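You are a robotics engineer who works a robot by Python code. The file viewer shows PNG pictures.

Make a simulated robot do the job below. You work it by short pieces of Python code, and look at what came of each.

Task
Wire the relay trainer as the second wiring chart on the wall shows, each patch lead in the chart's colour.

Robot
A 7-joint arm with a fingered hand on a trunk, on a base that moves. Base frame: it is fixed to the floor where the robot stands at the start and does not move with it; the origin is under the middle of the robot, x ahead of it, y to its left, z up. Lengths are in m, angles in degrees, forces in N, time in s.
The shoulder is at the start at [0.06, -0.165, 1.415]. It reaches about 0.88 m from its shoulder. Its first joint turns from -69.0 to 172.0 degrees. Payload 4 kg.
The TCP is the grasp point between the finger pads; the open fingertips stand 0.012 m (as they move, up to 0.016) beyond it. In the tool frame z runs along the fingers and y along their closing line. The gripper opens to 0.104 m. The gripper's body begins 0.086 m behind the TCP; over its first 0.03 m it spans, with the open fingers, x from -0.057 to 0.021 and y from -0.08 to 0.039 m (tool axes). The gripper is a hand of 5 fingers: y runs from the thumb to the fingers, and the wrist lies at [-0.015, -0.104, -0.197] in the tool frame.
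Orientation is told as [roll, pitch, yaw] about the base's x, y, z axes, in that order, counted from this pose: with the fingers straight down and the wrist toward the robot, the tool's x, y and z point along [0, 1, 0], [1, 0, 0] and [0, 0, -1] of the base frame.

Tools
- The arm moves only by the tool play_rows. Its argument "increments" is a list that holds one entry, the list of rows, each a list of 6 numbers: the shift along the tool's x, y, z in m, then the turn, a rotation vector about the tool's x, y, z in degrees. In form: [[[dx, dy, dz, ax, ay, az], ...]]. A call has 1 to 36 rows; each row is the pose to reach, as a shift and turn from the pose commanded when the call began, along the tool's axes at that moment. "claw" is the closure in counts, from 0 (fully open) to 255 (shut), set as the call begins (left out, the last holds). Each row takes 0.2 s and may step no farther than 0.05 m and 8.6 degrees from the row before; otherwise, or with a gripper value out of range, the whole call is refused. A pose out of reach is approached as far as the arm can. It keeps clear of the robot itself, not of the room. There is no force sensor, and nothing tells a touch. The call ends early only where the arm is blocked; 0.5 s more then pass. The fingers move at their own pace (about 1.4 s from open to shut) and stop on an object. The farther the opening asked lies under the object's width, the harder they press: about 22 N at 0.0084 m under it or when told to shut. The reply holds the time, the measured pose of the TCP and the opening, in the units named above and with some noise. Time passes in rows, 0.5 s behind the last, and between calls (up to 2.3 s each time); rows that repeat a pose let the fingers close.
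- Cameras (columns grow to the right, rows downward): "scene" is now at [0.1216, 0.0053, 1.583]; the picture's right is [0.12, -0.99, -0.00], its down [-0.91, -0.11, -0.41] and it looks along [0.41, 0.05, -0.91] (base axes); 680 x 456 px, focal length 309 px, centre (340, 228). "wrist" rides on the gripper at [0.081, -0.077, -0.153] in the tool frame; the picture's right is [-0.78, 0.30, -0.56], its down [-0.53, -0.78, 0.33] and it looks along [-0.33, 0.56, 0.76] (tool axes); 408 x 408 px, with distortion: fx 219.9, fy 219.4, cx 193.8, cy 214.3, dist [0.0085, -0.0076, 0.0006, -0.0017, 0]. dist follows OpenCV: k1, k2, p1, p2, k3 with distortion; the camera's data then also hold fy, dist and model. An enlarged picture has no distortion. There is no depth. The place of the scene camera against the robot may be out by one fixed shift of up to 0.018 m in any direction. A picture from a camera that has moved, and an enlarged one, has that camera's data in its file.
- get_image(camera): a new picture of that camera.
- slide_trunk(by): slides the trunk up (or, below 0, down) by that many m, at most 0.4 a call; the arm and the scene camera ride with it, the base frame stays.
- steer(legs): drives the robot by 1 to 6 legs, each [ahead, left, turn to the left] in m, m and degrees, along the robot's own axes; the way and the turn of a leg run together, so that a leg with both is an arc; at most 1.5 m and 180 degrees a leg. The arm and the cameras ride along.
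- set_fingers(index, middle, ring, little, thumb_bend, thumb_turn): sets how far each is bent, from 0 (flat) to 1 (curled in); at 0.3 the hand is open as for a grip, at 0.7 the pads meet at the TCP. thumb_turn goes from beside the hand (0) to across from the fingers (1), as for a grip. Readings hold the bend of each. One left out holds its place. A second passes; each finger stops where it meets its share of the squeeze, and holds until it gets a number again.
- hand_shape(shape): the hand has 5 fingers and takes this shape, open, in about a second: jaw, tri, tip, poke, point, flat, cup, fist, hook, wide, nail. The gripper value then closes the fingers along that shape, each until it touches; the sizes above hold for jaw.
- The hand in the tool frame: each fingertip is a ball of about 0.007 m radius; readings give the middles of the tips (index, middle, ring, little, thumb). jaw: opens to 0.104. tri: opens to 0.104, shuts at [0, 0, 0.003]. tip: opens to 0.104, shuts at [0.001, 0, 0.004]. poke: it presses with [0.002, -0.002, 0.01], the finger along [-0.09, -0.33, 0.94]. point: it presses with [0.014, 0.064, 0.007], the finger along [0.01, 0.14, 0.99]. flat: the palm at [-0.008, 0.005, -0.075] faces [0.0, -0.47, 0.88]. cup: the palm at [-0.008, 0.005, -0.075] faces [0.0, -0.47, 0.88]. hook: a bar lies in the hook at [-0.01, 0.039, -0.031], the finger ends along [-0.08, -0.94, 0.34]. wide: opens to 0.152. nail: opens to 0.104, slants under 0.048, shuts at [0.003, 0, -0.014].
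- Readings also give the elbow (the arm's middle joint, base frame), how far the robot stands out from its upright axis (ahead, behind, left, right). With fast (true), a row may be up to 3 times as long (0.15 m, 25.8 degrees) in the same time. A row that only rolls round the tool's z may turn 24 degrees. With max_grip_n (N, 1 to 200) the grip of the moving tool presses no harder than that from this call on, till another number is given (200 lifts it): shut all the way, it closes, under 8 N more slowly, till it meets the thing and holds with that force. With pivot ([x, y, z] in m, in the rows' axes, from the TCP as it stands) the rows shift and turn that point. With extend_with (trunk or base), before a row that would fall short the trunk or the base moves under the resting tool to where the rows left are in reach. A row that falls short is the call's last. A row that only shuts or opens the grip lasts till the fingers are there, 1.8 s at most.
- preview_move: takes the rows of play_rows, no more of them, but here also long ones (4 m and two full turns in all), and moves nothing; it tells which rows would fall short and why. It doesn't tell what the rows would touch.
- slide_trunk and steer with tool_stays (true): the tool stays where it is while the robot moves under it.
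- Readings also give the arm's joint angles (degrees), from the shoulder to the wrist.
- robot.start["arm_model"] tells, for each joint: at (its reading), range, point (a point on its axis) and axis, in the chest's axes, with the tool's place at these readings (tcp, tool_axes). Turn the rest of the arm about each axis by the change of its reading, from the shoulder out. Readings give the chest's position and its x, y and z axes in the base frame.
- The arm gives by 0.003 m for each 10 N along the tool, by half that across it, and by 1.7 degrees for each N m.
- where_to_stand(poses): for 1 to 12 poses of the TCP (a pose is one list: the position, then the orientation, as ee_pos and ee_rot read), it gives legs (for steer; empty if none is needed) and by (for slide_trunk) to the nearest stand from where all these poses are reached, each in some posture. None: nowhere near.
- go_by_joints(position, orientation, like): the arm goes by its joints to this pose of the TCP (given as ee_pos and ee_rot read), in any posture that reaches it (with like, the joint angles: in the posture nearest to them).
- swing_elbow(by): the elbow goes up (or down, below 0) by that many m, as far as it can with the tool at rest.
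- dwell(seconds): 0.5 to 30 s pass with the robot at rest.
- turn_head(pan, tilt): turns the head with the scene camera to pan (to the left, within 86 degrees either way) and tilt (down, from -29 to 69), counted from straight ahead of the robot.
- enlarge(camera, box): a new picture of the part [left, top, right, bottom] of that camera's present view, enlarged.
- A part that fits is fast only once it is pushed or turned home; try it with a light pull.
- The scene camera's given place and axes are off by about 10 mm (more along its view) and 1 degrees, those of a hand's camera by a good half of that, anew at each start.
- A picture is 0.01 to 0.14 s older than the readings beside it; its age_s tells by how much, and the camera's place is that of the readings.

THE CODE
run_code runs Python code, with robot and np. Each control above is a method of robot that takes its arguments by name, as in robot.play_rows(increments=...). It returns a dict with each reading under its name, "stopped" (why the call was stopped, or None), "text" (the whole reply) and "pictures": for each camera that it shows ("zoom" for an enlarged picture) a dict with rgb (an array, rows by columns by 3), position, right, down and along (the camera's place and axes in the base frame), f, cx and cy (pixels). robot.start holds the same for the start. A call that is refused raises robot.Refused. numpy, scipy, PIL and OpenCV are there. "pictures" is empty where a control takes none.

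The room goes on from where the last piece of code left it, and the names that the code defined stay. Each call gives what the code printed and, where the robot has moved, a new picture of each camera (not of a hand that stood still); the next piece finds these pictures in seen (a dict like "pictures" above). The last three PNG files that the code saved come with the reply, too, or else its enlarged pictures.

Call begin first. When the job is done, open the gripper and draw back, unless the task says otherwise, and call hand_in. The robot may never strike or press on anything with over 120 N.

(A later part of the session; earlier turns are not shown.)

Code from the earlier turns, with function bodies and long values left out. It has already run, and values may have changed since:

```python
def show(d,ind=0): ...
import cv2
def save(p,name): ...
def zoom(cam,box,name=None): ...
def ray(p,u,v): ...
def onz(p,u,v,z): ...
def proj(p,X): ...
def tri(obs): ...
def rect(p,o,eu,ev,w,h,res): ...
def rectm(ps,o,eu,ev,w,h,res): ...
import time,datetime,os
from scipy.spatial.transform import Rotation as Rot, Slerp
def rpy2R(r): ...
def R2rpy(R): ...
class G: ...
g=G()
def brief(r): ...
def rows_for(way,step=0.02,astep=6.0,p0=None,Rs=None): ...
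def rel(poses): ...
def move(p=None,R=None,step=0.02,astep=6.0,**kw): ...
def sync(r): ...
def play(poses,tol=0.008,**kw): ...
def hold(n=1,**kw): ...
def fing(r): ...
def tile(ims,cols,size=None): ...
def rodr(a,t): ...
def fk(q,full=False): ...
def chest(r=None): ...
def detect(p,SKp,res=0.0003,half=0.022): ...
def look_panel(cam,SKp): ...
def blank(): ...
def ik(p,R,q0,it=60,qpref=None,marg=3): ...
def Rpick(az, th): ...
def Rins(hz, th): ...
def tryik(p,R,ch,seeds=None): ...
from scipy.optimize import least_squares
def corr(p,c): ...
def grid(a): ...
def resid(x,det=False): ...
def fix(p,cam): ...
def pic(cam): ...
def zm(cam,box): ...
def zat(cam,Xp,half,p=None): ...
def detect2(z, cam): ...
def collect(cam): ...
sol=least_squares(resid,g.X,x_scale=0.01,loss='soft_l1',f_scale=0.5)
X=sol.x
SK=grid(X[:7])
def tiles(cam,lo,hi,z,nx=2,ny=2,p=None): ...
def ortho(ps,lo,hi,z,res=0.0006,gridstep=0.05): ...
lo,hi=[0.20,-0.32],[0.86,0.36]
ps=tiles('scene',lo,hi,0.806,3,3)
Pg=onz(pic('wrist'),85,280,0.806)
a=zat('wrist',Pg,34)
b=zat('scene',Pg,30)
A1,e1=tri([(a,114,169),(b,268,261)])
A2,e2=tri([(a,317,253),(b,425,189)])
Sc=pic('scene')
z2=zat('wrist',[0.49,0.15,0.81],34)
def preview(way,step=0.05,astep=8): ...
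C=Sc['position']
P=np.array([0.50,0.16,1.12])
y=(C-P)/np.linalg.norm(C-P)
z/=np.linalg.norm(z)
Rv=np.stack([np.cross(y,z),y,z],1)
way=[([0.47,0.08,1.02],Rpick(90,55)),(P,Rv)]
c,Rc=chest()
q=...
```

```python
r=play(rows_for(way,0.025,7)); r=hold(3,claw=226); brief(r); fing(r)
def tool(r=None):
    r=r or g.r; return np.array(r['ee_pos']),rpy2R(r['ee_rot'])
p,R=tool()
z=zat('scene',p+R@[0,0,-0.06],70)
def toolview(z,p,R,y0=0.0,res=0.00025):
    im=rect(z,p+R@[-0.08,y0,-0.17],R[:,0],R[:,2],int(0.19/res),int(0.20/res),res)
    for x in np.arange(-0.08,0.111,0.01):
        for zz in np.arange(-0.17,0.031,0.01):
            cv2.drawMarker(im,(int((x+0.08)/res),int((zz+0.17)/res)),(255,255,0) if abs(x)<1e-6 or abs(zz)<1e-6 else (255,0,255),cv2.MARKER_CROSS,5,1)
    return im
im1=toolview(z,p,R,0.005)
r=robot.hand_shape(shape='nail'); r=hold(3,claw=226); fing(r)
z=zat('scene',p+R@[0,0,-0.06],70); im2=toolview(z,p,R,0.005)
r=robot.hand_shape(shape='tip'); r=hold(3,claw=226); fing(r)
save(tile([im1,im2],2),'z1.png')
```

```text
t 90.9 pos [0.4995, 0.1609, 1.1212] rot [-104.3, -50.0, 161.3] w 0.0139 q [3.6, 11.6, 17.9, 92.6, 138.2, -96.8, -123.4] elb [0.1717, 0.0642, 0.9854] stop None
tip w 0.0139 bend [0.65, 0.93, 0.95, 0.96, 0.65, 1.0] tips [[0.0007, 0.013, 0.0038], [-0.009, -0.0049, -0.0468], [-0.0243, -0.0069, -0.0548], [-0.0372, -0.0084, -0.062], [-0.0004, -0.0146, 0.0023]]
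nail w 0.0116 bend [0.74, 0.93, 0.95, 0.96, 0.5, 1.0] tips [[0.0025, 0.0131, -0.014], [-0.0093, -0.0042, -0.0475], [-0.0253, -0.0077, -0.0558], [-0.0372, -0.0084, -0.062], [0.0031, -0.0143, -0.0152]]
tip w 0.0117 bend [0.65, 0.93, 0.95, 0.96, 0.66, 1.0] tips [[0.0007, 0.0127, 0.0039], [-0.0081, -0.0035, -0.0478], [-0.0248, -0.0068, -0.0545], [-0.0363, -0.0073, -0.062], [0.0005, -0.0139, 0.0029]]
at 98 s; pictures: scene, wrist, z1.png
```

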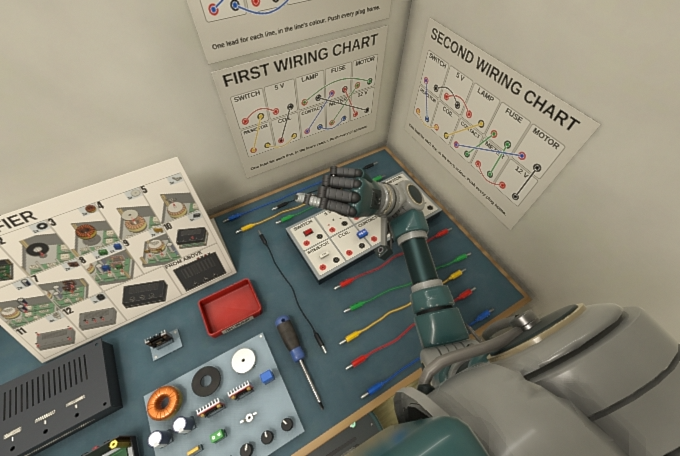

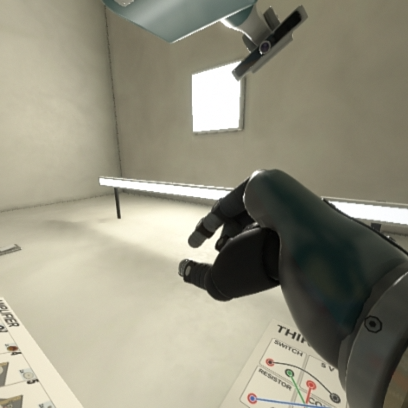

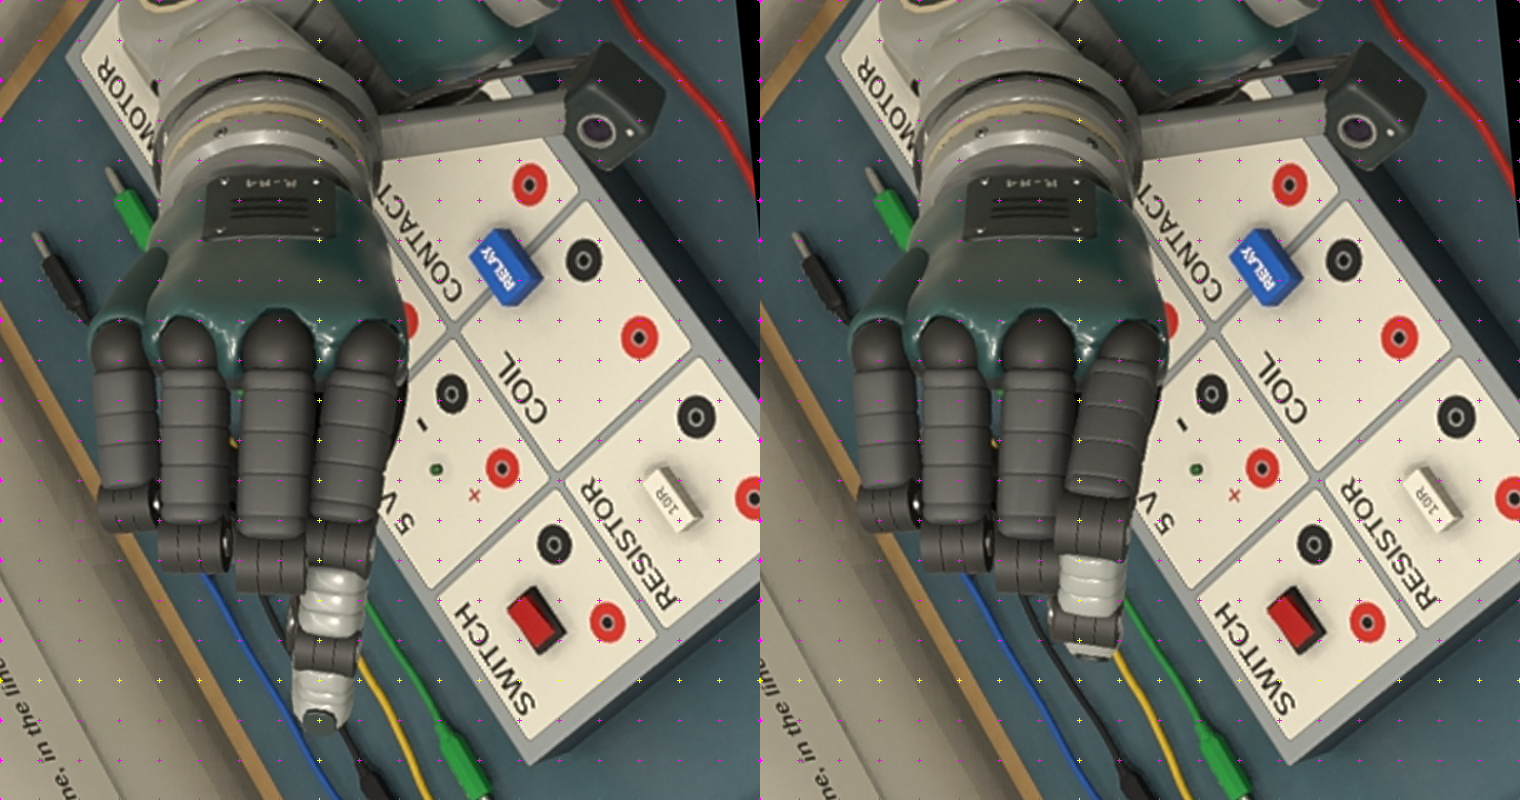

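```python
r=play(rows_for([([0.47,0.08,1.02],Rpick(90,55)),([0.50,0.12,0.93],Rpick(90,53))],0.025,7),claw=200); r=hold(3); brief(r)
from scipy.ndimage import map_coordinates
from scipy.optimize import minimize
PIN=0.016; RB=0.0057; RP=0.002; TH=53; SG=0.034   # SG: pinch distance from the tip
def unit(v): v=np.asarray(v,float); return v/np.linalg.norm(v,axis=-1,keepdims=True)
def sil(C,T,a,smax=0.056):
    # T tips (N,3), a unit direction toward the tip (N,3); returns points and outward normals (N,M,3), weights
    v=unit(T-a*0.02-C); n=unit(np.cross(a,v)); m=np.cross(v,n)   # m: image direction toward the tip
    m=m*np.sign((m*a).sum(-1,keepdims=True))
    b=np.cross(a,n); b=b*np.sign((b*m).sum(-1,keepdims=True)+1e-9)
    P=[];N=[];Wt=[]
    def side(s,r,w=1):
        if s>smax: return
        for sg in (1,-1): P.append(T-a*s+sg*r*n);N.append(sg*n);Wt.append(w)
    for s in np.arange(0.003,0.0125,0.0018): side(s,RP)
    for s in np.arange(PIN+0.002,PIN+0.0265,0.002): side(s,RB)
    side(PIN+0.029,0.0047,.7)
    for s,r in ((PIN+0.034,0.003),(PIN+0.037,0.0024)): side(s,r,.7)
    for t in np.radians([-50,-25,0,25,50]):
        d=m*np.cos(t)+n*np.sin(t); P.append(T-a*0.0019+0.0019*d);N.append(d);Wt.append(1)
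    k=np.abs((b*m).sum(-1,keepdims=True))
    for t in np.radians([-60,-45,-30,30,45,60]):
        P.append(T-a*PIN+0.0053*(b*np.cos(t)+n*np.sin(t)));N.append(unit(m*np.cos(t)+n*np.sin(t)*k));Wt.append(1)
    return np.stack(P,1),np.stack(N,1),np.array(Wt,float)
def grads(p,T,sig):
    key=('g',sig)
    if key not in p:
        s=max(0.8,sig*p['f']/np.linalg.norm(T-p['position']))
        L=cv2.cvtColor(p['rgb'].astype(np.float32)/255,cv2.COLOR_RGB2LAB)
        L=cv2.GaussianBlur(L,(0,0),s)
        p[key]=(cv2.Sobel(L,cv2.CV_32F,1,0)/8*s*2.5,cv2.Sobel(L,cv2.CV_32F,0,1)/8*s*2.5)
    return p[key]
def samp(im,uv):
    return cv2.remap(im,uv[...,0].astype(np.float32),uv[...,1].astype(np.float32),cv2.INTER_LINEAR)
def score(views,T,a,sig,smax=0.056):
    tot=0
    for p in views:
        P,N,Wt=sil(p['position'],T,a,p.get('smax',smax))
        uv=proj(p,P); d=unit(proj(p,P+N*0.0005)-uv)
        gx,gy=grads(p,T[0],sig)
        GX,GY=samp(gx,uv),samp(gy,uv)
        e=np.linalg.norm(GX*d[...,:1]+GY*d[...,1:],axis=-1)-0.7*np.linalg.norm(GX*d[...,1:]-GY*d[...,:1],axis=-1)
        e=np.sqrt(np.maximum(e,0)+1)-1
        tot=tot+(e*Wt).sum(1)/Wt.sum()*p.get('wt',1)
    return tot/sum(p.get('wt',1) for p in views)
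def fitplug(views,G0,a0,sp,sa,smax=0.056,n=3000,ref=0.025,seed=0):
    # G0: a point on the axis 'ref' behind the tip; sp: 3x3 (columns: 1-sigma position dirs); sa: 3x2 (1-sigma axis dirs)
    rng=np.random.default_rng(seed); G0=np.array(G0,float); a0=unit(a0)
    def mk(x):
        a=unit(a0+x[:,3:]@sa.T); return G0+x[:,:3]@sp.T+a*ref,a
    mu=np.zeros(5); Cv=np.eye(5)
    for it,sig in enumerate([.0012,.0012,.0012,.0006,.0006,.0006,.0003,.0003,.0003,.0003]):
        x=rng.multivariate_normal(mu,Cv,n if it<2 else n//4); x[0]=mu
        T,a=mk(x); s=score(views,T,a,sig,smax)-0.01*(x**2).sum(1)
        i=np.argsort(-s)[:30]; mu=x[i[:10]].mean(0); Cv=(x[i]-mu).T@(x[i]-mu)/30*1.3+1e-6*np.eye(5)
    T,a=mk(mu[None]); sc=[float(score([p],T,a,.0003,smax)[0]) for p in views]
    return T[0],a[0],np.round(sc,2)
def overlay(p,T=None,a=None,pts=(),smax=0.056,centre=None,half=None,size=400,col=(255,0,255)):
    im=p['rgb']; 
    if centre is None: centre=T-a*0.02
    c=proj(p,np.array(centre,float)); half=(half or 0.04)*p['f']/((np.array(centre)-p['position'])@p['along'])
    k=size/(2*half); M=np.array([[k,0,size/2-k*c[0]],[0,k,size/2-k*c[1]]])
    o=cv2.warpAffine(im,M,(size,size),flags=cv2.INTER_CUBIC)
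    f=lambda uv: tuple(int(round(v*8)) for v in (k*(uv-c)+size/2))
    if T is not None:
        P,_,_=sil(p['position'],T[None],a[None],p.get('smax',smax))
        for uv in proj(p,P[0]): cv2.circle(o,f(uv),9,col,-1,cv2.LINE_AA,3)
    for q in pts: cv2.circle(o,f(proj(p,np.array(q,float))),14,(0,255,255),-1,cv2.LINE_AA,3)
    return o
def azv(az): return np.array([np.cos(np.radians(az)),np.sin(np.radians(az)),0.])
def azof(a): return float(np.degrees(np.arctan2(a[1],a[0])))
def lying(mid,az,cams=('scene',),sp=0.004,sz=0.0002,sa=6,se=0.3,name='z1.png'):
    # mid: the middle of the body (about 0.030 behind the tip)
    mid=np.array(mid,float); a0=azv(az); n=np.cross([0,0,1],a0)
    vs=[zat(cm,mid,38 if cm=='scene' else 56) for cm in cams]
    T,a,sc=fitplug(vs,mid,a0,np.stack([a0*sp,n*sp,[0,0,sz]],1),np.stack([n*np.radians(sa),np.array([0,0,np.radians(se)])],1),ref=0.030)
    print('tip',T,'pinch',T-a*SG,'az %.1f el %.1f'%(azof(a),np.degrees(np.arcsin(a[2]))),sc)
    g.ov=[overlay(v,T,a) for v in vs]
    if name: save(tile(g.ov,2),name)
    return T,a
ims=[]
for mid,az in [([0.456,0.094,0.805],90),([0.749,0.140,0.805],90),([0.70,0.147,0.805],90)]:
    t0=time.time(); lying(mid,az,('wrist','scene'),sz=0.002,name=None); ims+=g.ov; print(time.time()-t0)
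save(tile(ims[0::2]+ims[1::2],3),'z1.png')
```

```text
t 104.0 pos [0.4996, 0.1216, 0.9279] rot [36.5, -0.2, 0.2] w 0.0225 q [-12.9, 56.0, -11.7, 116.6, 61.7, -35.3, 33.4] elb [0.1077, -0.1417, 1.1245] stop None
tip [0.4555 0.1263 0.8052] pinch [0.456  0.0923 0.8052] az 90.9 el -0.1 [3.97 3.58]
4.99976921081543
tip [0.7497 0.1716 0.8047] pinch [0.7499 0.1376 0.8047] az 90.4 el -0.1 [1.94 2.04]
5.004087686538696
tip [0.6998 0.1792 0.8059] pinch [0.7005 0.1452 0.806 ] az 91.2 el -0.1 [3.44 3.43]
4.4889562129974365
at 104 s; pictures: scene, wrist, z1.png
```

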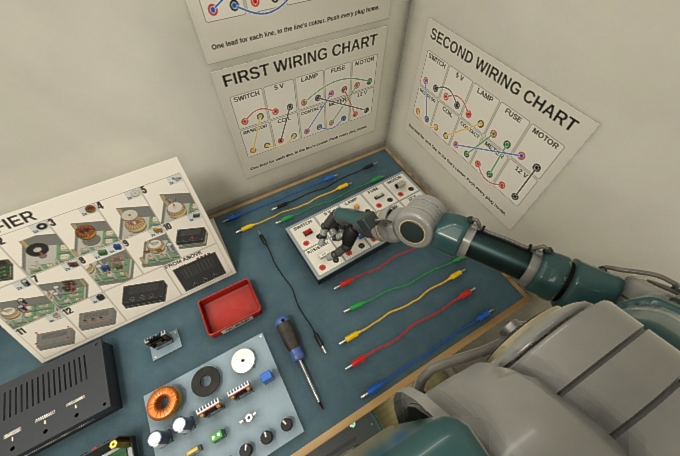

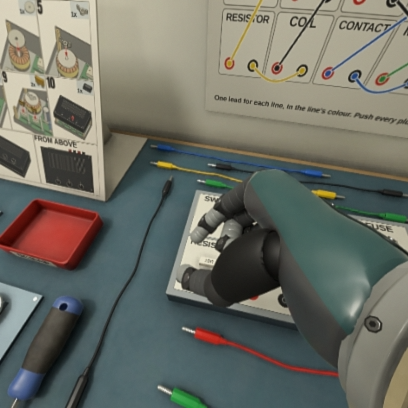

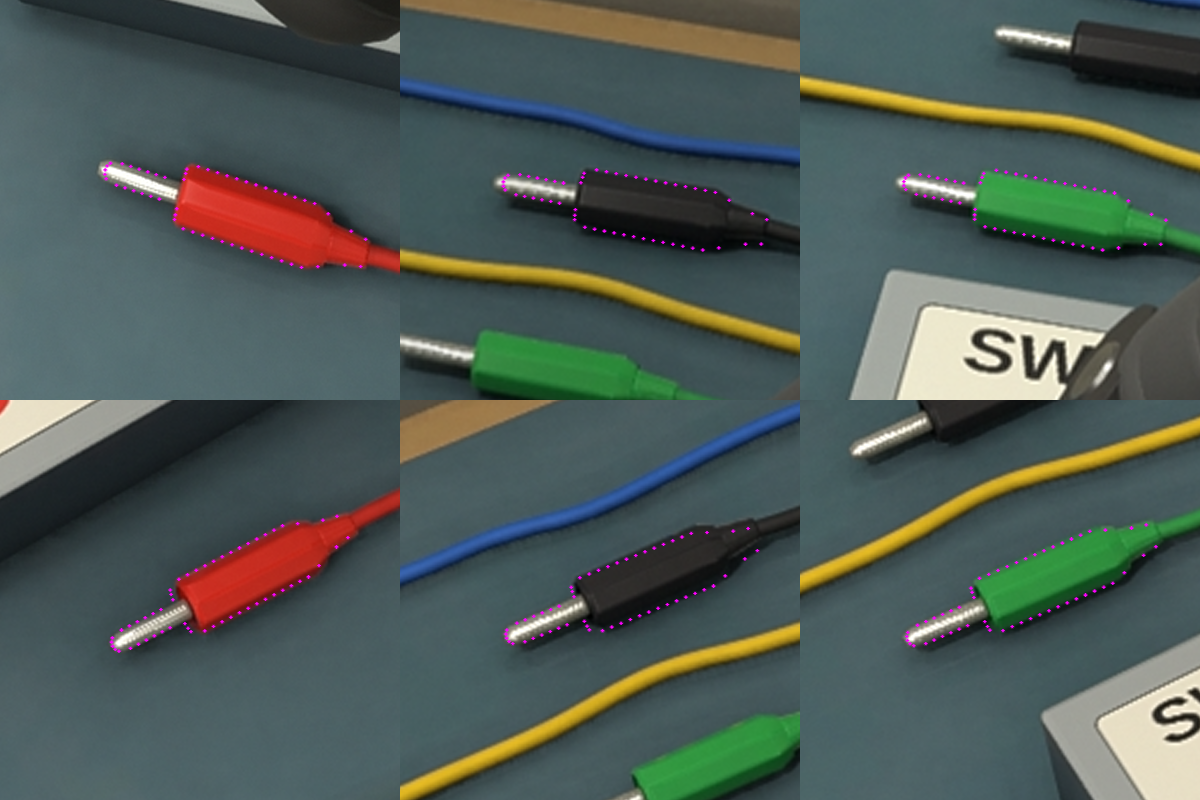

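```python
PIN=0.0167; SG=0.035
PT0=np.array([0.0003,-0.0007,0.0035])
def tcp_for(P,R,off=None): return np.array(P,float)-R@(PT0 if off is None else off)
def settle(n=2,**kw):
    r=hold(n,**kw); return r
def goto(p,R=None,step=0.02,astep=6,it=2,tol=0.0003,**kw):
    # move, then take out the rest error by the readings
    R=g.R if R is None else R; p=np.array(p,float)
    r=move(p,R,step,astep,**kw); r=hold(1)
    for i in range(it):
        pm,Rm=tool(); e=p-pm; er=Rot.from_matrix(R@Rm.T).as_rotvec()
        if np.linalg.norm(e)<tol and np.linalg.norm(er)<0.005: break
        if np.linalg.norm(e)>0.007: print('big rest error',e); break
        r=play([(g.p+e,Rot.from_rotvec(er).as_matrix()@g.R)]*2)
    return r
Rp=Rpick(90.4,TH); Pp=np.array([0.7499,0.1366,0.8065])
way=[(tcp_for(Pp+[0,0,0.11],Rp),Rp),(tcp_for(Pp,Rp),Rp)]
print(preview(way))
r=move(*way[0]); r=goto(tcp_for(Pp+[0,0,0.035],Rp),Rp); brief(r); fing(r)
T,a=lying([0.7498,0.1416,0.805],90.4,('wrist','scene'),sz=0.001,sp=0.002)
```

```text
every row is in reach
fingertips at the last pose, as now bent (base frame): [[0.769, 0.137, 0.807], [0.747, 0.099, 0.842], [0.744, 0.081, 0.839], [0.743, 0.068, 0.838], [0.732, 0.136, 0.807]]
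t 110.7 pos [0.7503, 0.1344, 0.8445] rot [37.1, 0.0, 0.5] w 0.0225 q [36.9, 23.5, -25.8, 47.3, 77.6, -43.5, -9.5] elb [0.3321, 0.0089, 1.0762] stop None
tip w 0.0225 bend [0.61, 0.93, 0.95, 0.96, 0.62, 1.0] tips [[-0.0001, 0.0178, 0.0044], [-0.0081, -0.0035, -0.0478], [-0.0248, -0.0068, -0.0545], [-0.0363, -0.0073, -0.062], [-0.0005, -0.0186, 0.0036]]
tip [0.7487 0.1717 0.8065] pinch [0.7482 0.1367 0.8064] az 89.2 el 0.0 [1.33 2.03]
at 111 s; pictures: scene, wrist, z1.png
```

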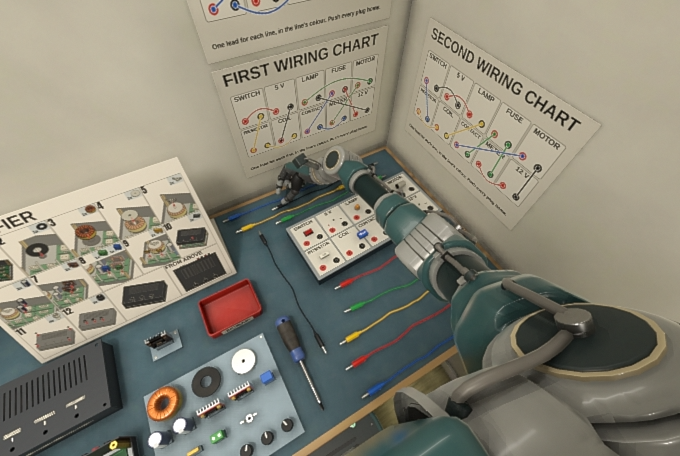

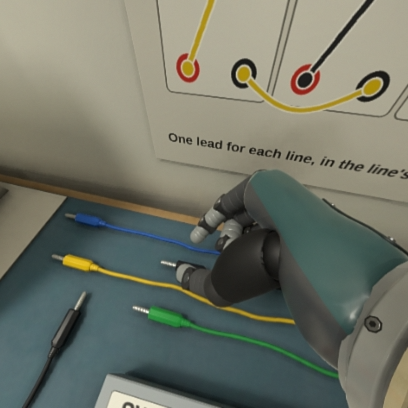

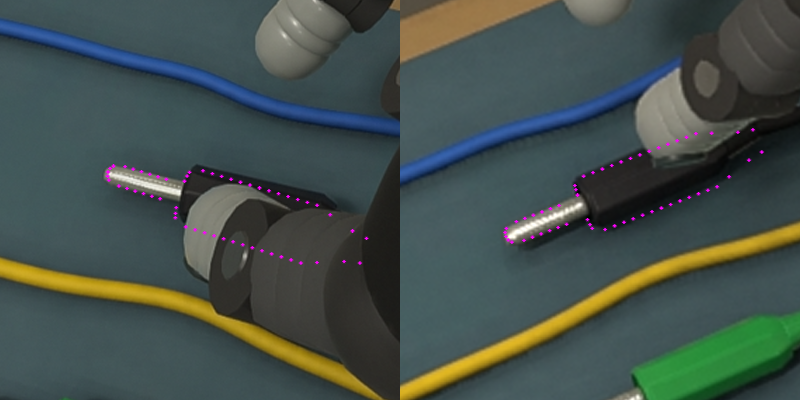

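```python
def tips(r=None):
    r=r or g.r; p,R=tool(r); return p+np.array(r['fingertips'])@R.T
def ballov(o_fn=None): pass
def view2(Xc,T=None,a=None,pts=(),half=0.04,size=450,smax=0.056,name='z1.png',cams=('wrist','scene')):
    ims=[];g.vs=[]
    for cm in cams:
        p=pic(cm); d=(np.array(Xc)-p['position'])@p['along']
        hp=max(34 if cm=='wrist' else 38,int(half*p['f']/d*1.15))
        v=zat(cm,Xc,hp,p); g.vs.append(v)
        ims.append(overlay(v,T,a,pts,smax,centre=Xc,half=half,size=size))
    if name: save(tile(ims,len(ims)),name)
    return ims
r=goto(tcp_for(Pp+[0,0,0.006],Rp),Rp,step=0.01); brief(r); print(tips()[[0,4]])
i1=view2(Pp,pts=tips()[[0,4]],name=None)
r=goto(tcp_for(Pp,Rp),Rp,step=0.003,it=1); brief(r); fing(r); print(tips()[[0,4]])
i2=view2(Pp,pts=tips()[[0,4]],name=None)
save(tile(i1+i2,2),'z1.png')
```

```text
t 113.3 pos [0.7516, 0.1323, 0.8137] rot [36.5, -0.2, 0.0] w 0.0225 q [37.7, 20.7, -24.4, 39.8, 79.7, -41.3, -17.0] elb [0.3415, 0.0229, 1.0744] stop None
[[0.7694 0.1348 0.8102]
 [0.733  0.134  0.8104]]
!!! off 0.010308865246832066 0.3605550008178025 t: 115.8
ee_pos: [0.7525, 0.1318, 0.8137]
ee_rot: [37.0, -0.1, 0.1]
grip_width: 0.0219
shape: tip
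bend: [0.61, 0.93, 0.95, 0.96, 0.62, 1.0]
fingertips: [[-0.0001, 0.0178, 0.0044], [-0.0081, -0.0035, -0.0478], [-0.0248, -0.0068, -0.0545], [-0.0363, -0.0073, -0.062], [0.002, -0.0183, 0.0031]]
joint angles: [39.1, 19.6, -23.3, 35.8, 81.5, -42.1, -20.8]
elbow: [0.3481, 0.0333, 1.0808]
joints allow a turn about the tool's z of: [0.0, -10.0]
trunk travel left (down, up): [-0.812, 0.098]
robot x, y, heading: [0.0737, 0.2997, 0.1]
stands out: [0.724, 0.24, 0.24, 0.365]
chest position: [0.0735, 0.2985, 1.3165]
chest axes: [[1.0, -0.0026, -0.0006], [0.0026, 1.0, 0.0027], [0.0006, -0.0027, 1.0]]
head pan, tilt: [-28.0, 56.0]
Traceback (most recent call last):
  File "code23", line 16, in <module>
    r=goto(tcp_for(Pp,Rp),Rp,step=0.003,it=1); brief(r); fing(r); print(tips()[[0,4]])
  File "code22", line 15, in goto
    r=play([(g.p+e,Rot.from_rotvec(er).as_matrix()@g.R)]*2)
  File "code7", line 14, in play
    raise RuntimeError('move is off')
RuntimeError: move is off
at 116 s; pictures: scene, wrist, 239_zoom.png, 241_zoom.png
```

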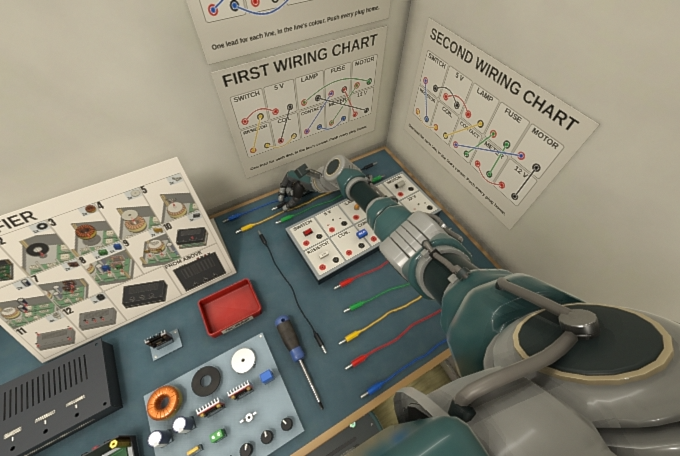

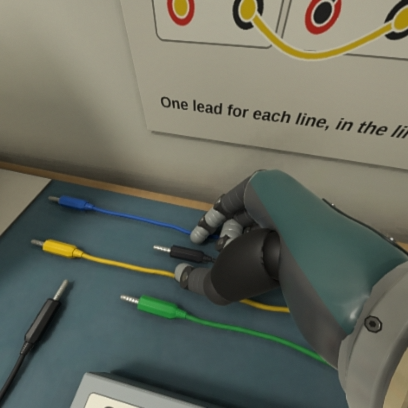

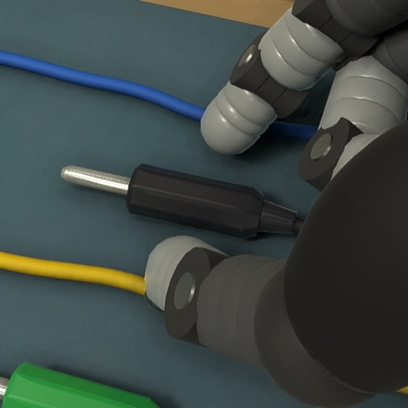

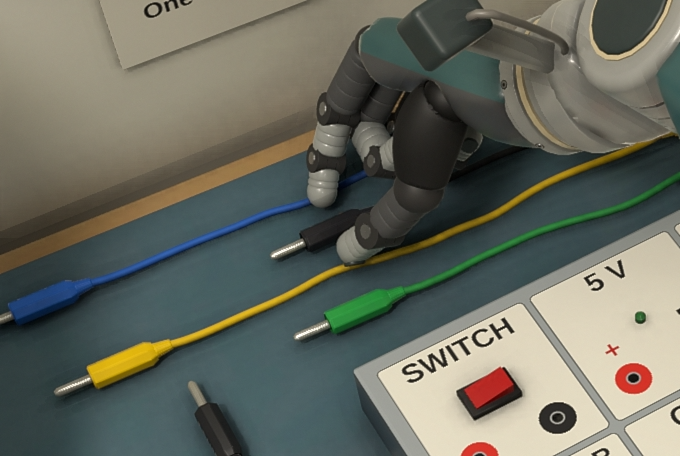

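```python
def err():
    pm,Rm=tool(); return np.round((pm-g.p)*1000,1),np.round(Rot.from_matrix(Rm@g.R.T).as_rotvec(degrees=True),1)
r=play(rows_for([(tcp_for(Pp+[0,0,0.03],Rp),Rp)],0.01),tol=0.02); print(r['t'],err())
for i in range(3): r=hold(1); print(r['t'],err())
for d in ([0.002,0,0],[-0.002,0,0],[0,0.002,0],[0,-0.002,0],[0,0,-0.002],[0,0,-0.002],[0,0,0.004],[0.0005,0,0],[0.0005,0,0],[0,0.0005,0],[0,0.0005,0],[0,0,-0.01],[0,0,0.01]):
    r=move(g.p+d); e1=err(); r=hold(1); print(d,r['t'],e1,err(),r['joint angles'])
blank()
```

```text
117.1 (array([0.3, 0.6, 1.8]), array([-0.1, -0.1, -0.1]))
117.4 (array([-0. ,  1.5,  2.2]), array([-0. , -0. , -0.1]))
117.7 (array([-0.2,  1.3,  1.7]), array([-0. , -0. , -0.1]))
118.0 (array([-0.2,  1.4,  1.7]), array([-0. , -0. , -0.1]))
[0.002, 0, 0] 118.9 (array([-0.7,  1. ,  1. ]), array([-0. , -0. , -0.1])) (array([-0.7,  0.8,  1. ]), array([-0. , -0. , -0.1])) [36.9, 22.9, -25.1, 46.4, 77.0, -43.3, -10.2]
[-0.002, 0, 0] 119.9 (array([-1.1, -0.4,  2.8]), array([-0. ,  0.1, -0.2])) (array([-0.6,  0. ,  2.6]), array([ 0. , -0.1, -0.2])) [36.5, 23.1, -25.1, 47.0, 76.9, -43.3, -9.9]
[0, 0.002, 0] 120.8 (array([ 0.8,  1.7, -0. ]), array([ 0. , -0.1, -0.2])) (array([0.8, 1.7, 0.1]), array([ 0. , -0.1, -0.2])) [36.6, 22.9, -25.2, 46.9, 76.7, -43.1, -9.7]
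[0, -0.002, 0] 121.6 (array([ 0.1, -0.3,  1.6]), array([ 0. , -0.1, -0.2])) (array([ 0.1, -0.1,  1.6]), array([ 0. , -0.1, -0.2])) [36.6, 23.1, -25.1, 46.9, 76.9, -43.3, -10.0]
[0, 0, -0.002] 122.4 (array([0.3, 0.3, 0.7]), array([ 0. , -0.1, -0.2])) (array([0.4, 0.2, 1. ]), array([ 0. , -0.1, -0.2])) [36.8, 22.8, -24.9, 46.0, 77.2, -43.2, -10.8]
[0, 0, -0.002] 123.2 (array([ 0.3, -0.3,  1.2]), array([-0.1, -0. , -0.1])) (array([ 0.4, -0.2,  1.6]), array([ 0.1,  0. , -0.1])) [36.8, 22.5, -24.8, 45.5, 77.3, -43.1, -11.3]
[0, 0, 0.004] 124.0 (array([-0.6, -0.8,  0.6]), array([ 0.1,  0. , -0.1])) (array([-0.6, -0.6,  0.1]), array([ 0.1,  0. , -0.1])) [36.6, 23.0, -25.0, 46.8, 76.8, -43.3, -10.0]
[0.0005, 0, 0] 124.9 (array([ 0.6,  1.5, -0.5]), array([ 0.1,  0. , -0.1])) (array([ 0.7,  1.6, -0.5]), array([ 0.1,  0. , -0.1])) [36.9, 22.7, -24.9, 46.1, 77.0, -43.3, -10.5]
[0.0005, 0, 0] 125.5 (array([ 0.2,  1.6, -0.4]), array([ 0.1,  0. , -0.1])) (array([ 0.2,  1.6, -0.4]), array([ 0.1,  0. , -0.1])) [36.9, 22.7, -24.9, 46.1, 77.0, -43.3, -10.5]
[0, 0.0005, 0] 126.1 (array([ 0.2,  1.1, -0.4]), array([ 0.1,  0. , -0.1])) (array([ 0.2,  1. , -0.5]), array([ 0.1,  0. , -0.1])) [36.9, 22.7, -24.9, 46.1, 77.0, -43.3, -10.5]
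[0, 0.0005, 0] 126.9 (array([0.2, 0.9, 1.5]), array([ 0.1,  0. , -0.1])) (array([0.2, 1.1, 1.4]), array([ 0.1,  0. , -0.1])) [36.9, 22.7, -25.0, 46.2, 76.9, -43.2, -10.4]
[0, 0, -0.01] 127.8 (array([-0.1,  1.1,  0.5]), array([ 0.1,  0. , -0.1])) (array([-0.3,  1. ,  0.5]), array([ 0.1,  0. , -0.1])) [37.2, 21.6, -24.4, 43.4, 77.9, -42.7, -13.3]
[0, 0, 0.01] 128.7 (array([ 0.5,  0.3, -1.1]), array([-0.1, -0.1, -0.1])) (array([-0. ,  1.6, -0.2]), array([-0.1, -0. , -0.1])) [37.2, 23.5, -27.2, 46.5, 78.6, -42.3, -9.8]
at 129 s; pictures: scene, wrist, b.png
```

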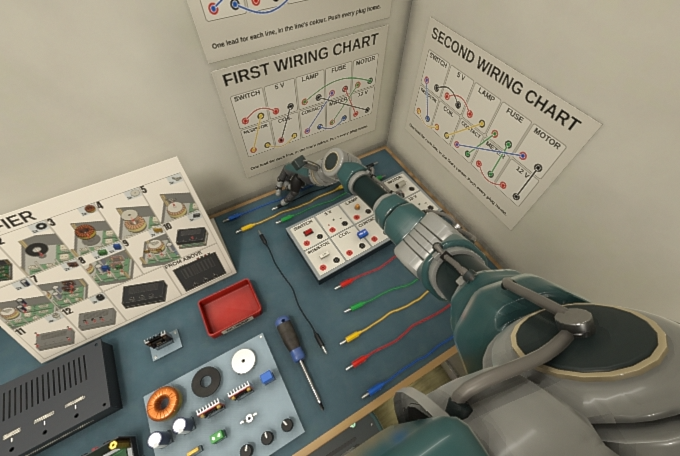

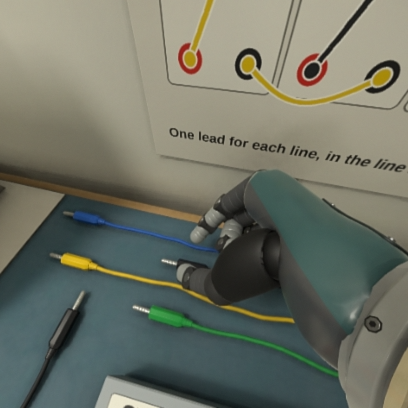

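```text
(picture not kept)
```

```python
r=move(g.p+[0,0,0.08]); r=move([0.60,-0.06,0.90],Rins(-60,TH)); r=move([0.56,-0.10,0.885]); hold(2); brief(g.r)
def sockoff(cam='wrist',ids=None,half=60):
    p=pic(cam); z=zat(cam,SK[ids].mean(0),half,p)
    d=detect(z,SK,half=0.014)
    return z,d
z,d=sockoff(ids=[16,17,18,19]); print(d.keys()); save(z,'z1.png')
```

```text
t 135.0 pos [0.558, -0.0997, 0.8863] rot [-53.2, -0.1, 29.7] w 0.0218 q [-2.0, 63.9, -35.2, 106.6, -21.5, -44.8, 29.8] elb [0.1427, -0.1607, 1.1547] stop None
dict_keys([8, 9, 17, 18, 19])
at 135 s; pictures: scene, wrist, z1.png
```

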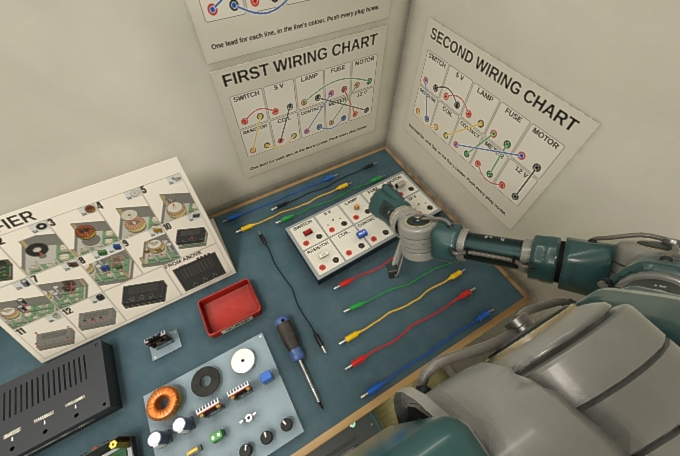

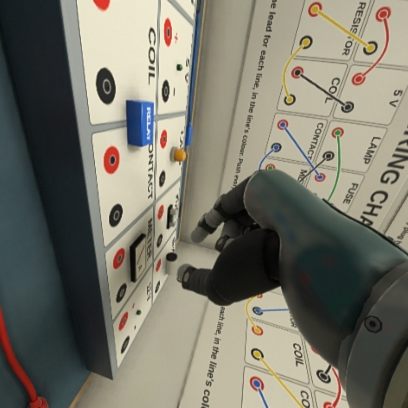

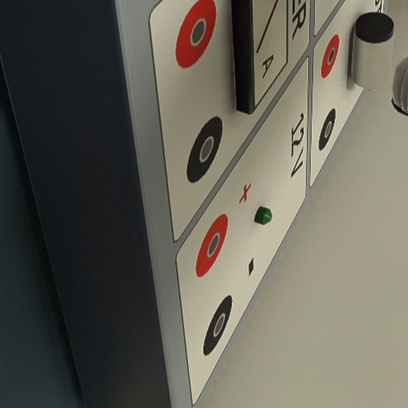

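```python
def viewerr(z,d):
    # mean image-plane offset (mm) of detected sockets against predicted
    return np.mean([(v[0]-proj(z,SK[k]))/z['f']*np.linalg.norm(SK[k]-z['position'])*1000 for k,v in d.items()],0).round(2)
def ve():
    z,d=sockoff(ids=[16,17,18,19]); return len(d),viewerr(z,d)
print(err(),ve())
for d in ([0.002,0,0],[-0.002,0,0],[0,0.002,0],[0,-0.002,0],[0,0,-0.002],[0,0,-0.002],[0,0,0.004],[0.0005,0,0],[0.0005,0,0],[0.0005,0,0],[0.0005,0,0],[0,0.0005,0],[0,0.0005,0],[0,0,-0.01],[0,0,0.01]):
    r=move(g.p+d); e1=err()[0]; r=hold(1); print(d,r['t'],e1,err(),ve(),r['joint angles'])
blank()
```

```text
(array([-2. ,  0.3,  1.3]), array([-0.1, -0.2, -0.3])) (5, array([ 1.42, -1.63]))
[0.002, 0, 0] 135.9 [-2.2 -0.9  1. ] (array([-2.3, -0.9,  1.1]), array([-0.2, -0.1, -0.4])) (5, array([ 0.17, -1.22])) [-1.5, 63.8, -35.3, 106.4, -21.1, -44.7, 29.4]
[-0.002, 0, 0] 136.7 [-1.4  0.9  0.6] (array([-1.2,  0.8,  0.6]), array([-0.2, -0.1, -0.4])) (5, array([1.2, 0.3])) [-1.9, 63.9, -35.2, 106.7, -21.3, -44.9, 29.6]
[0, 0.002, 0] 137.5 [-1.8  0.4  1.2] (array([-1.7,  0.5,  1.2]), array([-0.2, -0.1, -0.4])) (4, array([ 2.31, -0.2 ])) [-1.8, 63.7, -35.3, 106.8, -21.3, -45.1, 29.4]
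[0, -0.002, 0] 138.3 [-0.6  2.   0.1] (array([-0.6,  2.2,  0.2]), array([-0.2, -0.1, -0.4])) (5, array([0.34, 0.25])) [-1.7, 63.6, -35.3, 106.5, -21.3, -44.9, 29.4]
[0, 0, -0.002] 139.2 [-1.3  1.1  2.2] (array([-1.2,  1.1,  2.2]), array([-0.2, -0.1, -0.4])) (6, array([0.61, 0.37])) [-1.8, 63.6, -35.3, 106.3, -21.5, -44.7, 29.6]
[0, 0, -0.002] 140.0 [-1.   0.7  1.2] (array([-1.1,  0.7,  1.1]), array([-0.2, -0.1, -0.4])) (6, array([ 0.15, -0.22])) [-1.9, 63.3, -35.3, 106.1, -21.8, -44.7, 29.6]
[0, 0, 0.004] 140.8 [-1.5  1.6  0.9] (array([-1.4,  1.6,  0.9]), array([ 0. , -0.1, -0.3])) (5, array([-0.94,  0.08])) [-1.9, 63.7, -35.2, 106.6, -21.4, -44.9, 29.5]
[0.0005, 0, 0] 141.6 [-0.5  1.5 -0.5] (array([-0.4,  1.6, -0.4]), array([ 0. , -0.1, -0.3])) (5, array([ 0.22, -0.  ])) [-1.7, 63.7, -35.2, 106.6, -21.2, -45.0, 29.3]
[0.0005, 0, 0] 142.5 [-0.9  1.6 -0.4] (array([-0.9,  1.2, -0.3]), array([ 0. , -0.1, -0.3])) (6, array([ 0.29, -0.08])) [-1.8, 63.7, -35.2, 106.6, -21.2, -44.9, 29.4]
[0.0005, 0, 0] 143.3 [-1.   1.4 -0.1] (array([-1. ,  1.4, -0.1]), array([ 0. , -0.1, -0.3])) (5, array([ 0.27, -0.02])) [-1.7, 63.7, -35.2, 106.6, -21.1, -44.9, 29.2]
[0.0005, 0, 0] 144.0 [-1.8  0.4  1.3] (array([-1.7,  0.3,  1.5]), array([ 0. , -0.1, -0.2])) (6, array([0.01, 1.45])) [-1.5, 63.7, -35.2, 106.4, -21.0, -44.7, 29.2]
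[0, 0.0005, 0] 144.7 [-0.3 -0.8  1.2] (array([-0.3, -0.8,  1.3]), array([ 0. , -0.1, -0.2])) (5, array([ 0.84, -0.48])) [-1.4, 63.5, -35.3, 106.2, -21.0, -44.7, 29.1]
[0, 0.0005, 0] 145.5 [-0.4  0.4 -0.3] (array([-0.4,  0.4, -0.2]), array([ 0. , -0.1, -0.2])) (5, array([0.54, 0.09])) [-1.3, 63.3, -35.3, 106.1, -21.1, -44.7, 29.0]
[0, 0, -0.01] 146.4 [-1.5  0.7  0.7] (array([-1.5,  0.8,  0.9]), array([ 0. , -0.1, -0.2])) (5, array([ 0.93, -0.29])) [-1.7, 62.2, -35.4, 104.8, -22.5, -44.0, 29.6]
[0, 0, 0.01] 147.5 [0.5 1.  0.7] (array([0.5, 1.1, 0.7]), array([ 0. , -0.1, -0.2])) (3, array([1.61, 1.18])) [-1.2, 63.2, -35.2, 106.2, -20.8, -44.8, 28.6]
at 148 s; pictures: scene, wrist, b.png
```

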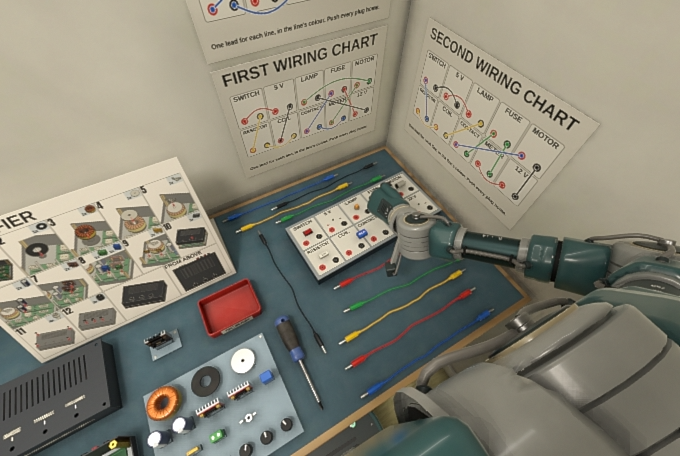

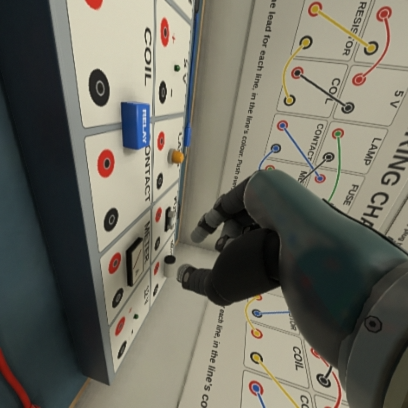

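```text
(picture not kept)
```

```python
MNT=[]
def camR(p): return np.stack([p['right'],p['down'],p['along']],1)
def mount_sample():
    p=pic('wrist'); pm,Rm=tool(); MNT.append((Rm.T@(p['position']-pm),Rm.T@camR(p))); return p
DAT=[]
for d in ([0,0,0],[0.002,0,0],[-0.002,0,0],[0,0.002,0],[0,-0.002,0],[0,0,-0.002],[0,0,-0.002],[0,0,0.004],[0.0005,0,0],[0.0005,0,0],[0.0005,0,0],[0.0005,0,0],[-0.0005,0,0],[-0.0005,0,0],[0,0.0005,0],[0,0.0005,0],[0,0,-0.01],[0,0,0.01]):
    r=move(g.p+d); r=hold(1); mount_sample()
    z,dd=sockoff(ids=[16,17,18,19]); DAT.append((d,g.p.copy(),g.R.copy(),z,dd,r))
mp=np.mean([m[0] for m in MNT],0); mR=Rot.from_matrix([m[1] for m in MNT]).mean().as_matrix()
print(mp,np.std([m[0] for m in MNT],0), np.std([Rot.from_matrix(mR.T@m[1]).as_rotvec(degrees=True) for m in MNT],0))
def withpose(z,p,R):
    q={k:v for k,v in z.items()}; q['position']=p+R@mp; q['right'],q['down'],q['along']=(R@mR).T; return q
for d,p,R,z,dd,r in DAT:
    dd={k:v for k,v in dd.items() if k in (17,18,19)}
    c,Rc=chest(r); pf,Rf=fk(r['joint angles'])
    print(d,'cmd',viewerr(withpose(z,p,R),dd),'read',viewerr(z,dd),'fk',viewerr(withpose(z,c+Rc@pf,Rc@Rf),dd),(1000*(z['position']-p-R@mp)).round(1),(1000*(np.array(r['ee_pos'])-p)).round(1))
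blank()
```

```text
[ 0.0842 -0.08   -0.157 ] [0.001  0.0009 0.0005] [0.0889 0.0703 0.0742]
[0, 0, 0] cmd [-0.95  0.98] read [1.62 1.27] fk [ 2.62 -3.22] [0.8 1.1 1.5] [0.5 1.2 0.6]
[0.002, 0, 0] cmd [-0.63  0.35] read [-0.79 -0.26] fk [ 2.85 -2.94] [ 0.1  1.9 -0.1] [-0.4  0.5  1.6]
[-0.002, 0, 0] cmd [-1.26  0.29] read [ 0.05 -0.67] fk [ 2.53 -3.19] [1.2 2.  0.9] [0.1 0.2 1.9]
[0, 0.002, 0] cmd [ 0.08 -0.74] read [-0.71  0.28] fk [ 2.39 -2.52] [-0.1  0.7 -0.3] [-1.7 -1.3  0.3]
[0, -0.002, 0] cmd [ 0.1  -1.06] read [-1.17  0.91] fk [ 2.96 -3.27] [-1.5  1.4  0.1] [-0.6  0.2  0.7]
[0, 0, -0.002] cmd [-0.5  -0.38] read [1.03 0.18] fk [ 3.13 -3.04] [-0.1  1.2  1.5] [-0.7  0.7  1.1]
[0, 0, -0.002] cmd [ 0.12 -0.41] read [1.06 0.14] fk [ 3.58 -2.72] [-0.   1.9  0.9] [-0.8  1.2  1.1]
[0, 0, 0.004] cmd [-0.04 -1.09] read [-0.27  0.03] fk [ 1.19 -2.  ] [-0.4  1.5  0.2] [-1.  -0.4  1.7]
[0.0005, 0, 0] cmd [ 0.22 -1.42] read [-0.27  0.01] fk [ 1.17 -2.42] [-0.9  1.6  0.2] [-1.5 -0.3  1.8]
[0.0005, 0, 0] cmd [ 0.36 -2.3 ] read [-0.28  0.08] fk [ 2.56 -1.99] [-1.4  1.1  0.4] [-1.9 -0.8  1.9]
[0.0005, 0, 0] cmd [ 0.57 -1.28] read [-0.07 -0.39] fk [ 2.36 -3.22] [-0.8  0.7 -0.5] [-1.1  1.1  0.3]
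[0.0005, 0, 0] cmd [ 0.5  -1.17] read [-0.06 -0.38] fk [ 2.9  -2.44] [-0.9  1.1 -0.3] [-1.2  1.4  0.4]
[-0.0005, 0, 0] cmd [ 0.1  -0.58] read [-0.12 -0.31] fk [ 2.82 -2.34] [-0.4  1.1 -0.3] [-0.6  1.4  0.5]
[-0.0005, 0, 0] cmd [ 0.13 -1.07] read [-0.07 -0.4 ] fk [ 1.9  -2.28] [-0.7  1.1 -0.1] [-1.   1.4  0.6]
[0, 0.0005, 0] cmd [ 0.21 -1.38] read [0.52 0.04] fk [ 3.18 -2.58] [-0.8  1.5  1.2] [-1.3  1.4  0.7]
[0, 0.0005, 0] cmd [-0.17 -1.06] read [ 0.52 -0.02] fk [ 3.19 -3.12] [-0.3  1.4  1.3] [-0.9  1.3  0.8]
[0, 0, -0.01] cmd [-0.1  -0.02] read [ 0.6  -0.32] fk [ 2.97 -2.83] [0.2 2.3 0.5] [-1.2  0.7  0.3]
[0, 0, 0.01] cmd [0.16 0.87] read [0.9  0.54] fk [ 1.99 -2.96] [0.4 1.6 0.4] [0.9 1.1 0.3]
at 162 s; pictures: scene, wrist, b.png
```

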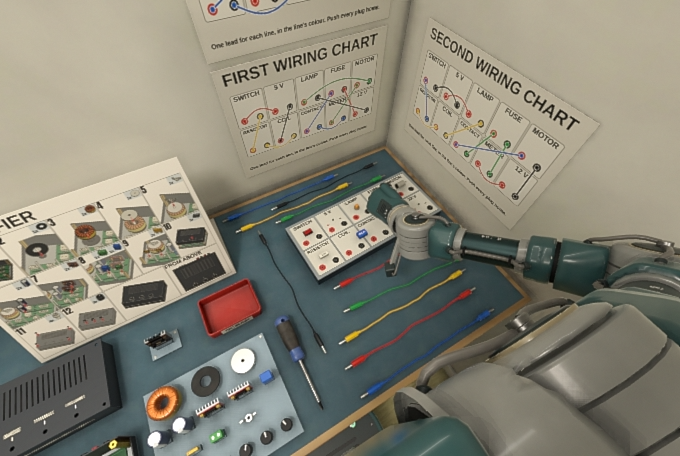

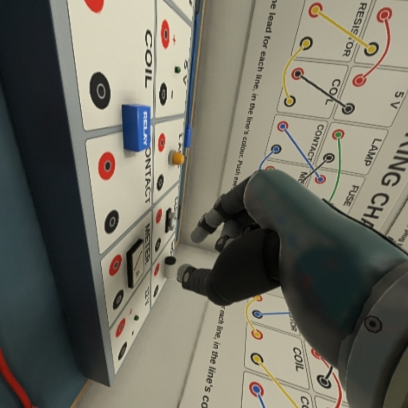

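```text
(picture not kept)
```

```python
def learn(k=0.35):
    pm,Rm=tool(); e=pm-g.p; er=Rot.from_matrix(Rm@g.R.T).as_rotvec()
    if np.linalg.norm(e)<0.005:
        g.p=g.p+k*e; g.R=Rot.from_rotvec(k*er).as_matrix()@g.R
def free(p=None,R=None,step=0.02,astep=6,**kw):
    # a move in free air; the readings correct my copy of the commanded pose
    r=move(p,R,step,astep,**kw); r=hold(1); learn(); return r
g.p=g.p+np.array([-0.0006,0.0008,0.0009]); g.R=Rot.from_rotvec([0,-0.1,-0.2],degrees=True).as_matrix()@g.R
free([0.60,0.0,0.93],claw=213)
free(tcp_for(Pp+[0,0,0.11],Rp),Rp)
r=free(tcp_for(Pp+[-0.03,-0.04,0.06],Rp),Rp); brief(r); fing(r)
T,a=lying([0.7498,0.1416,0.805],90.4,('wrist','scene'),sz=0.0005,sp=0.002); ov=g.ov
Pp=T-a*SG; Pp[2]=0.8060; Rp=Rpick(azof(a),TH)
free(tcp_for(Pp+[0,0,0.03],Rp),Rp)
r=free(tcp_for(Pp+[0,0,0.012],Rp),Rp,step=0.01); print(err())
r=move(tcp_for(Pp,Rp),Rp,step=0.004); r=hold(1); print(err()); fing(r); print(tips()[[0,4]])
i2=view2(Pp,pts=tips()[[0,4]],name=None,size=400)
save(tile(ov+i2,2),'z1.png')
```

```text
t 169.3 pos [0.7188, 0.095, 0.8683] rot [36.8, 0.3, 0.4] w 0.0164 q [30.2, 29.8, -20.5, 59.8, 74.9, -48.4, -4.3] elb [0.2952, -0.0253, 1.0675] stop None
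tip w 0.0164 bend [0.63, 0.93, 0.95, 0.96, 0.65, 1.0] tips [[0.0013, 0.0149, 0.0043], [-0.0081, -0.0035, -0.0478], [-0.0248, -0.0068, -0.0545], [-0.0363, -0.0073, -0.062], [-0.0005, -0.0157, 0.0026]]
tip [0.7489 0.1712 0.8056] pinch [0.7503 0.1362 0.8055] az 92.3 el 0.2 [2.12 2.21]
(array([-0.2, -1.3,  0.5]), array([0.1, 0. , 0. ]))
(array([ 1. , -0.2,  3.1]), array([ 0.2, -0.3, -0. ]))
tip w 0.0179 bend [0.64, 0.93, 0.95, 0.96, 0.64, 1.0] tips [[0.0013, 0.0149, 0.0043], [-0.0081, -0.0035, -0.0478], [-0.0248, -0.0068, -0.0545], [-0.0368, -0.0084, -0.0622], [0.0006, -0.0139, 0.0024]]
[[0.7669 0.1379 0.8091]
 [0.7381 0.1351 0.8101]]
at 174 s; pictures: scene, wrist, z1.png
```

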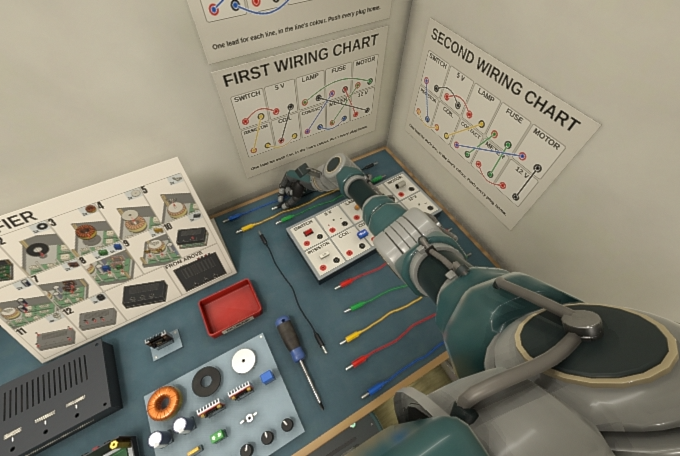

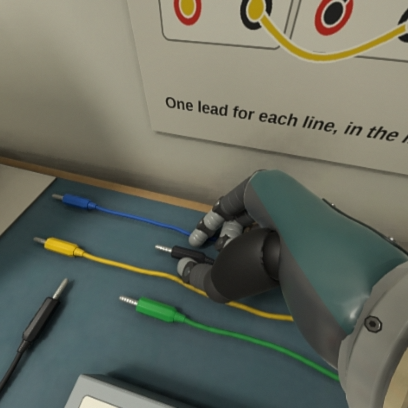

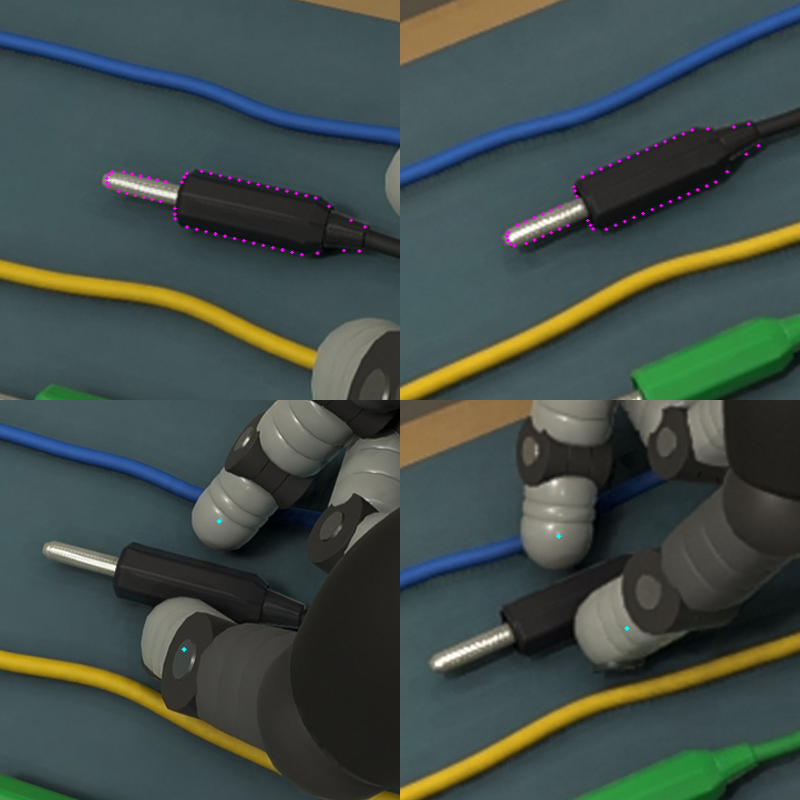

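```python
r=move(g.p+[0,0,0.001]); 
r=hold(1,claw=255,max_grip_n=12); r=hold(2); fing(r); print(err()); print(tips()[[0,4]])
i1=view2(Pp,pts=tips()[[0,4]],name=None,size=450,half=0.035)
r=move(g.p+[0,0,0.025],step=0.006); r=hold(2); fing(r); print(err()); print(tips()[[0,4]])
i2=view2(Pp+[0,0,0.025],pts=tips()[[0,4]],name=None,size=450,half=0.035)
save(tile(i1+i2,2),'z1.png')
```

```text
tip w 0.0017 bend [0.71, 0.98, 1.0, 1.0, 0.72, 1.0] tips [[0.0054, 0.0037, 0.004], [-0.0091, -0.0033, -0.0538], [-0.0236, -0.0076, -0.0619], [-0.0361, -0.008, -0.0678], [-0.0017, -0.0047, 0.0001]]
(array([3.1, 3.4, 5.5]), array([ 0.6, -0.4,  0.1]))
[[0.7576 0.1442 0.8153]
 [0.7496 0.1358 0.814 ]]
tip w 0.0001 bend [0.72, 1.0, 1.0, 1.0, 0.71, 1.0] tips [[0.0032, -0.0003, 0.0025], [-0.009, -0.0035, -0.0579], [-0.0247, -0.004, -0.0654], [-0.0369, -0.0048, -0.0712], [-0.0039, -0.0024, -0.0002]]
(array([-0.6,  1.2,  0.8]), array([ 0. , -0.1, -0. ]))
[[0.75   0.1391 0.8353]
 [0.7482 0.1318 0.8332]]
at 178 s; pictures: scene, wrist, z1.png
```

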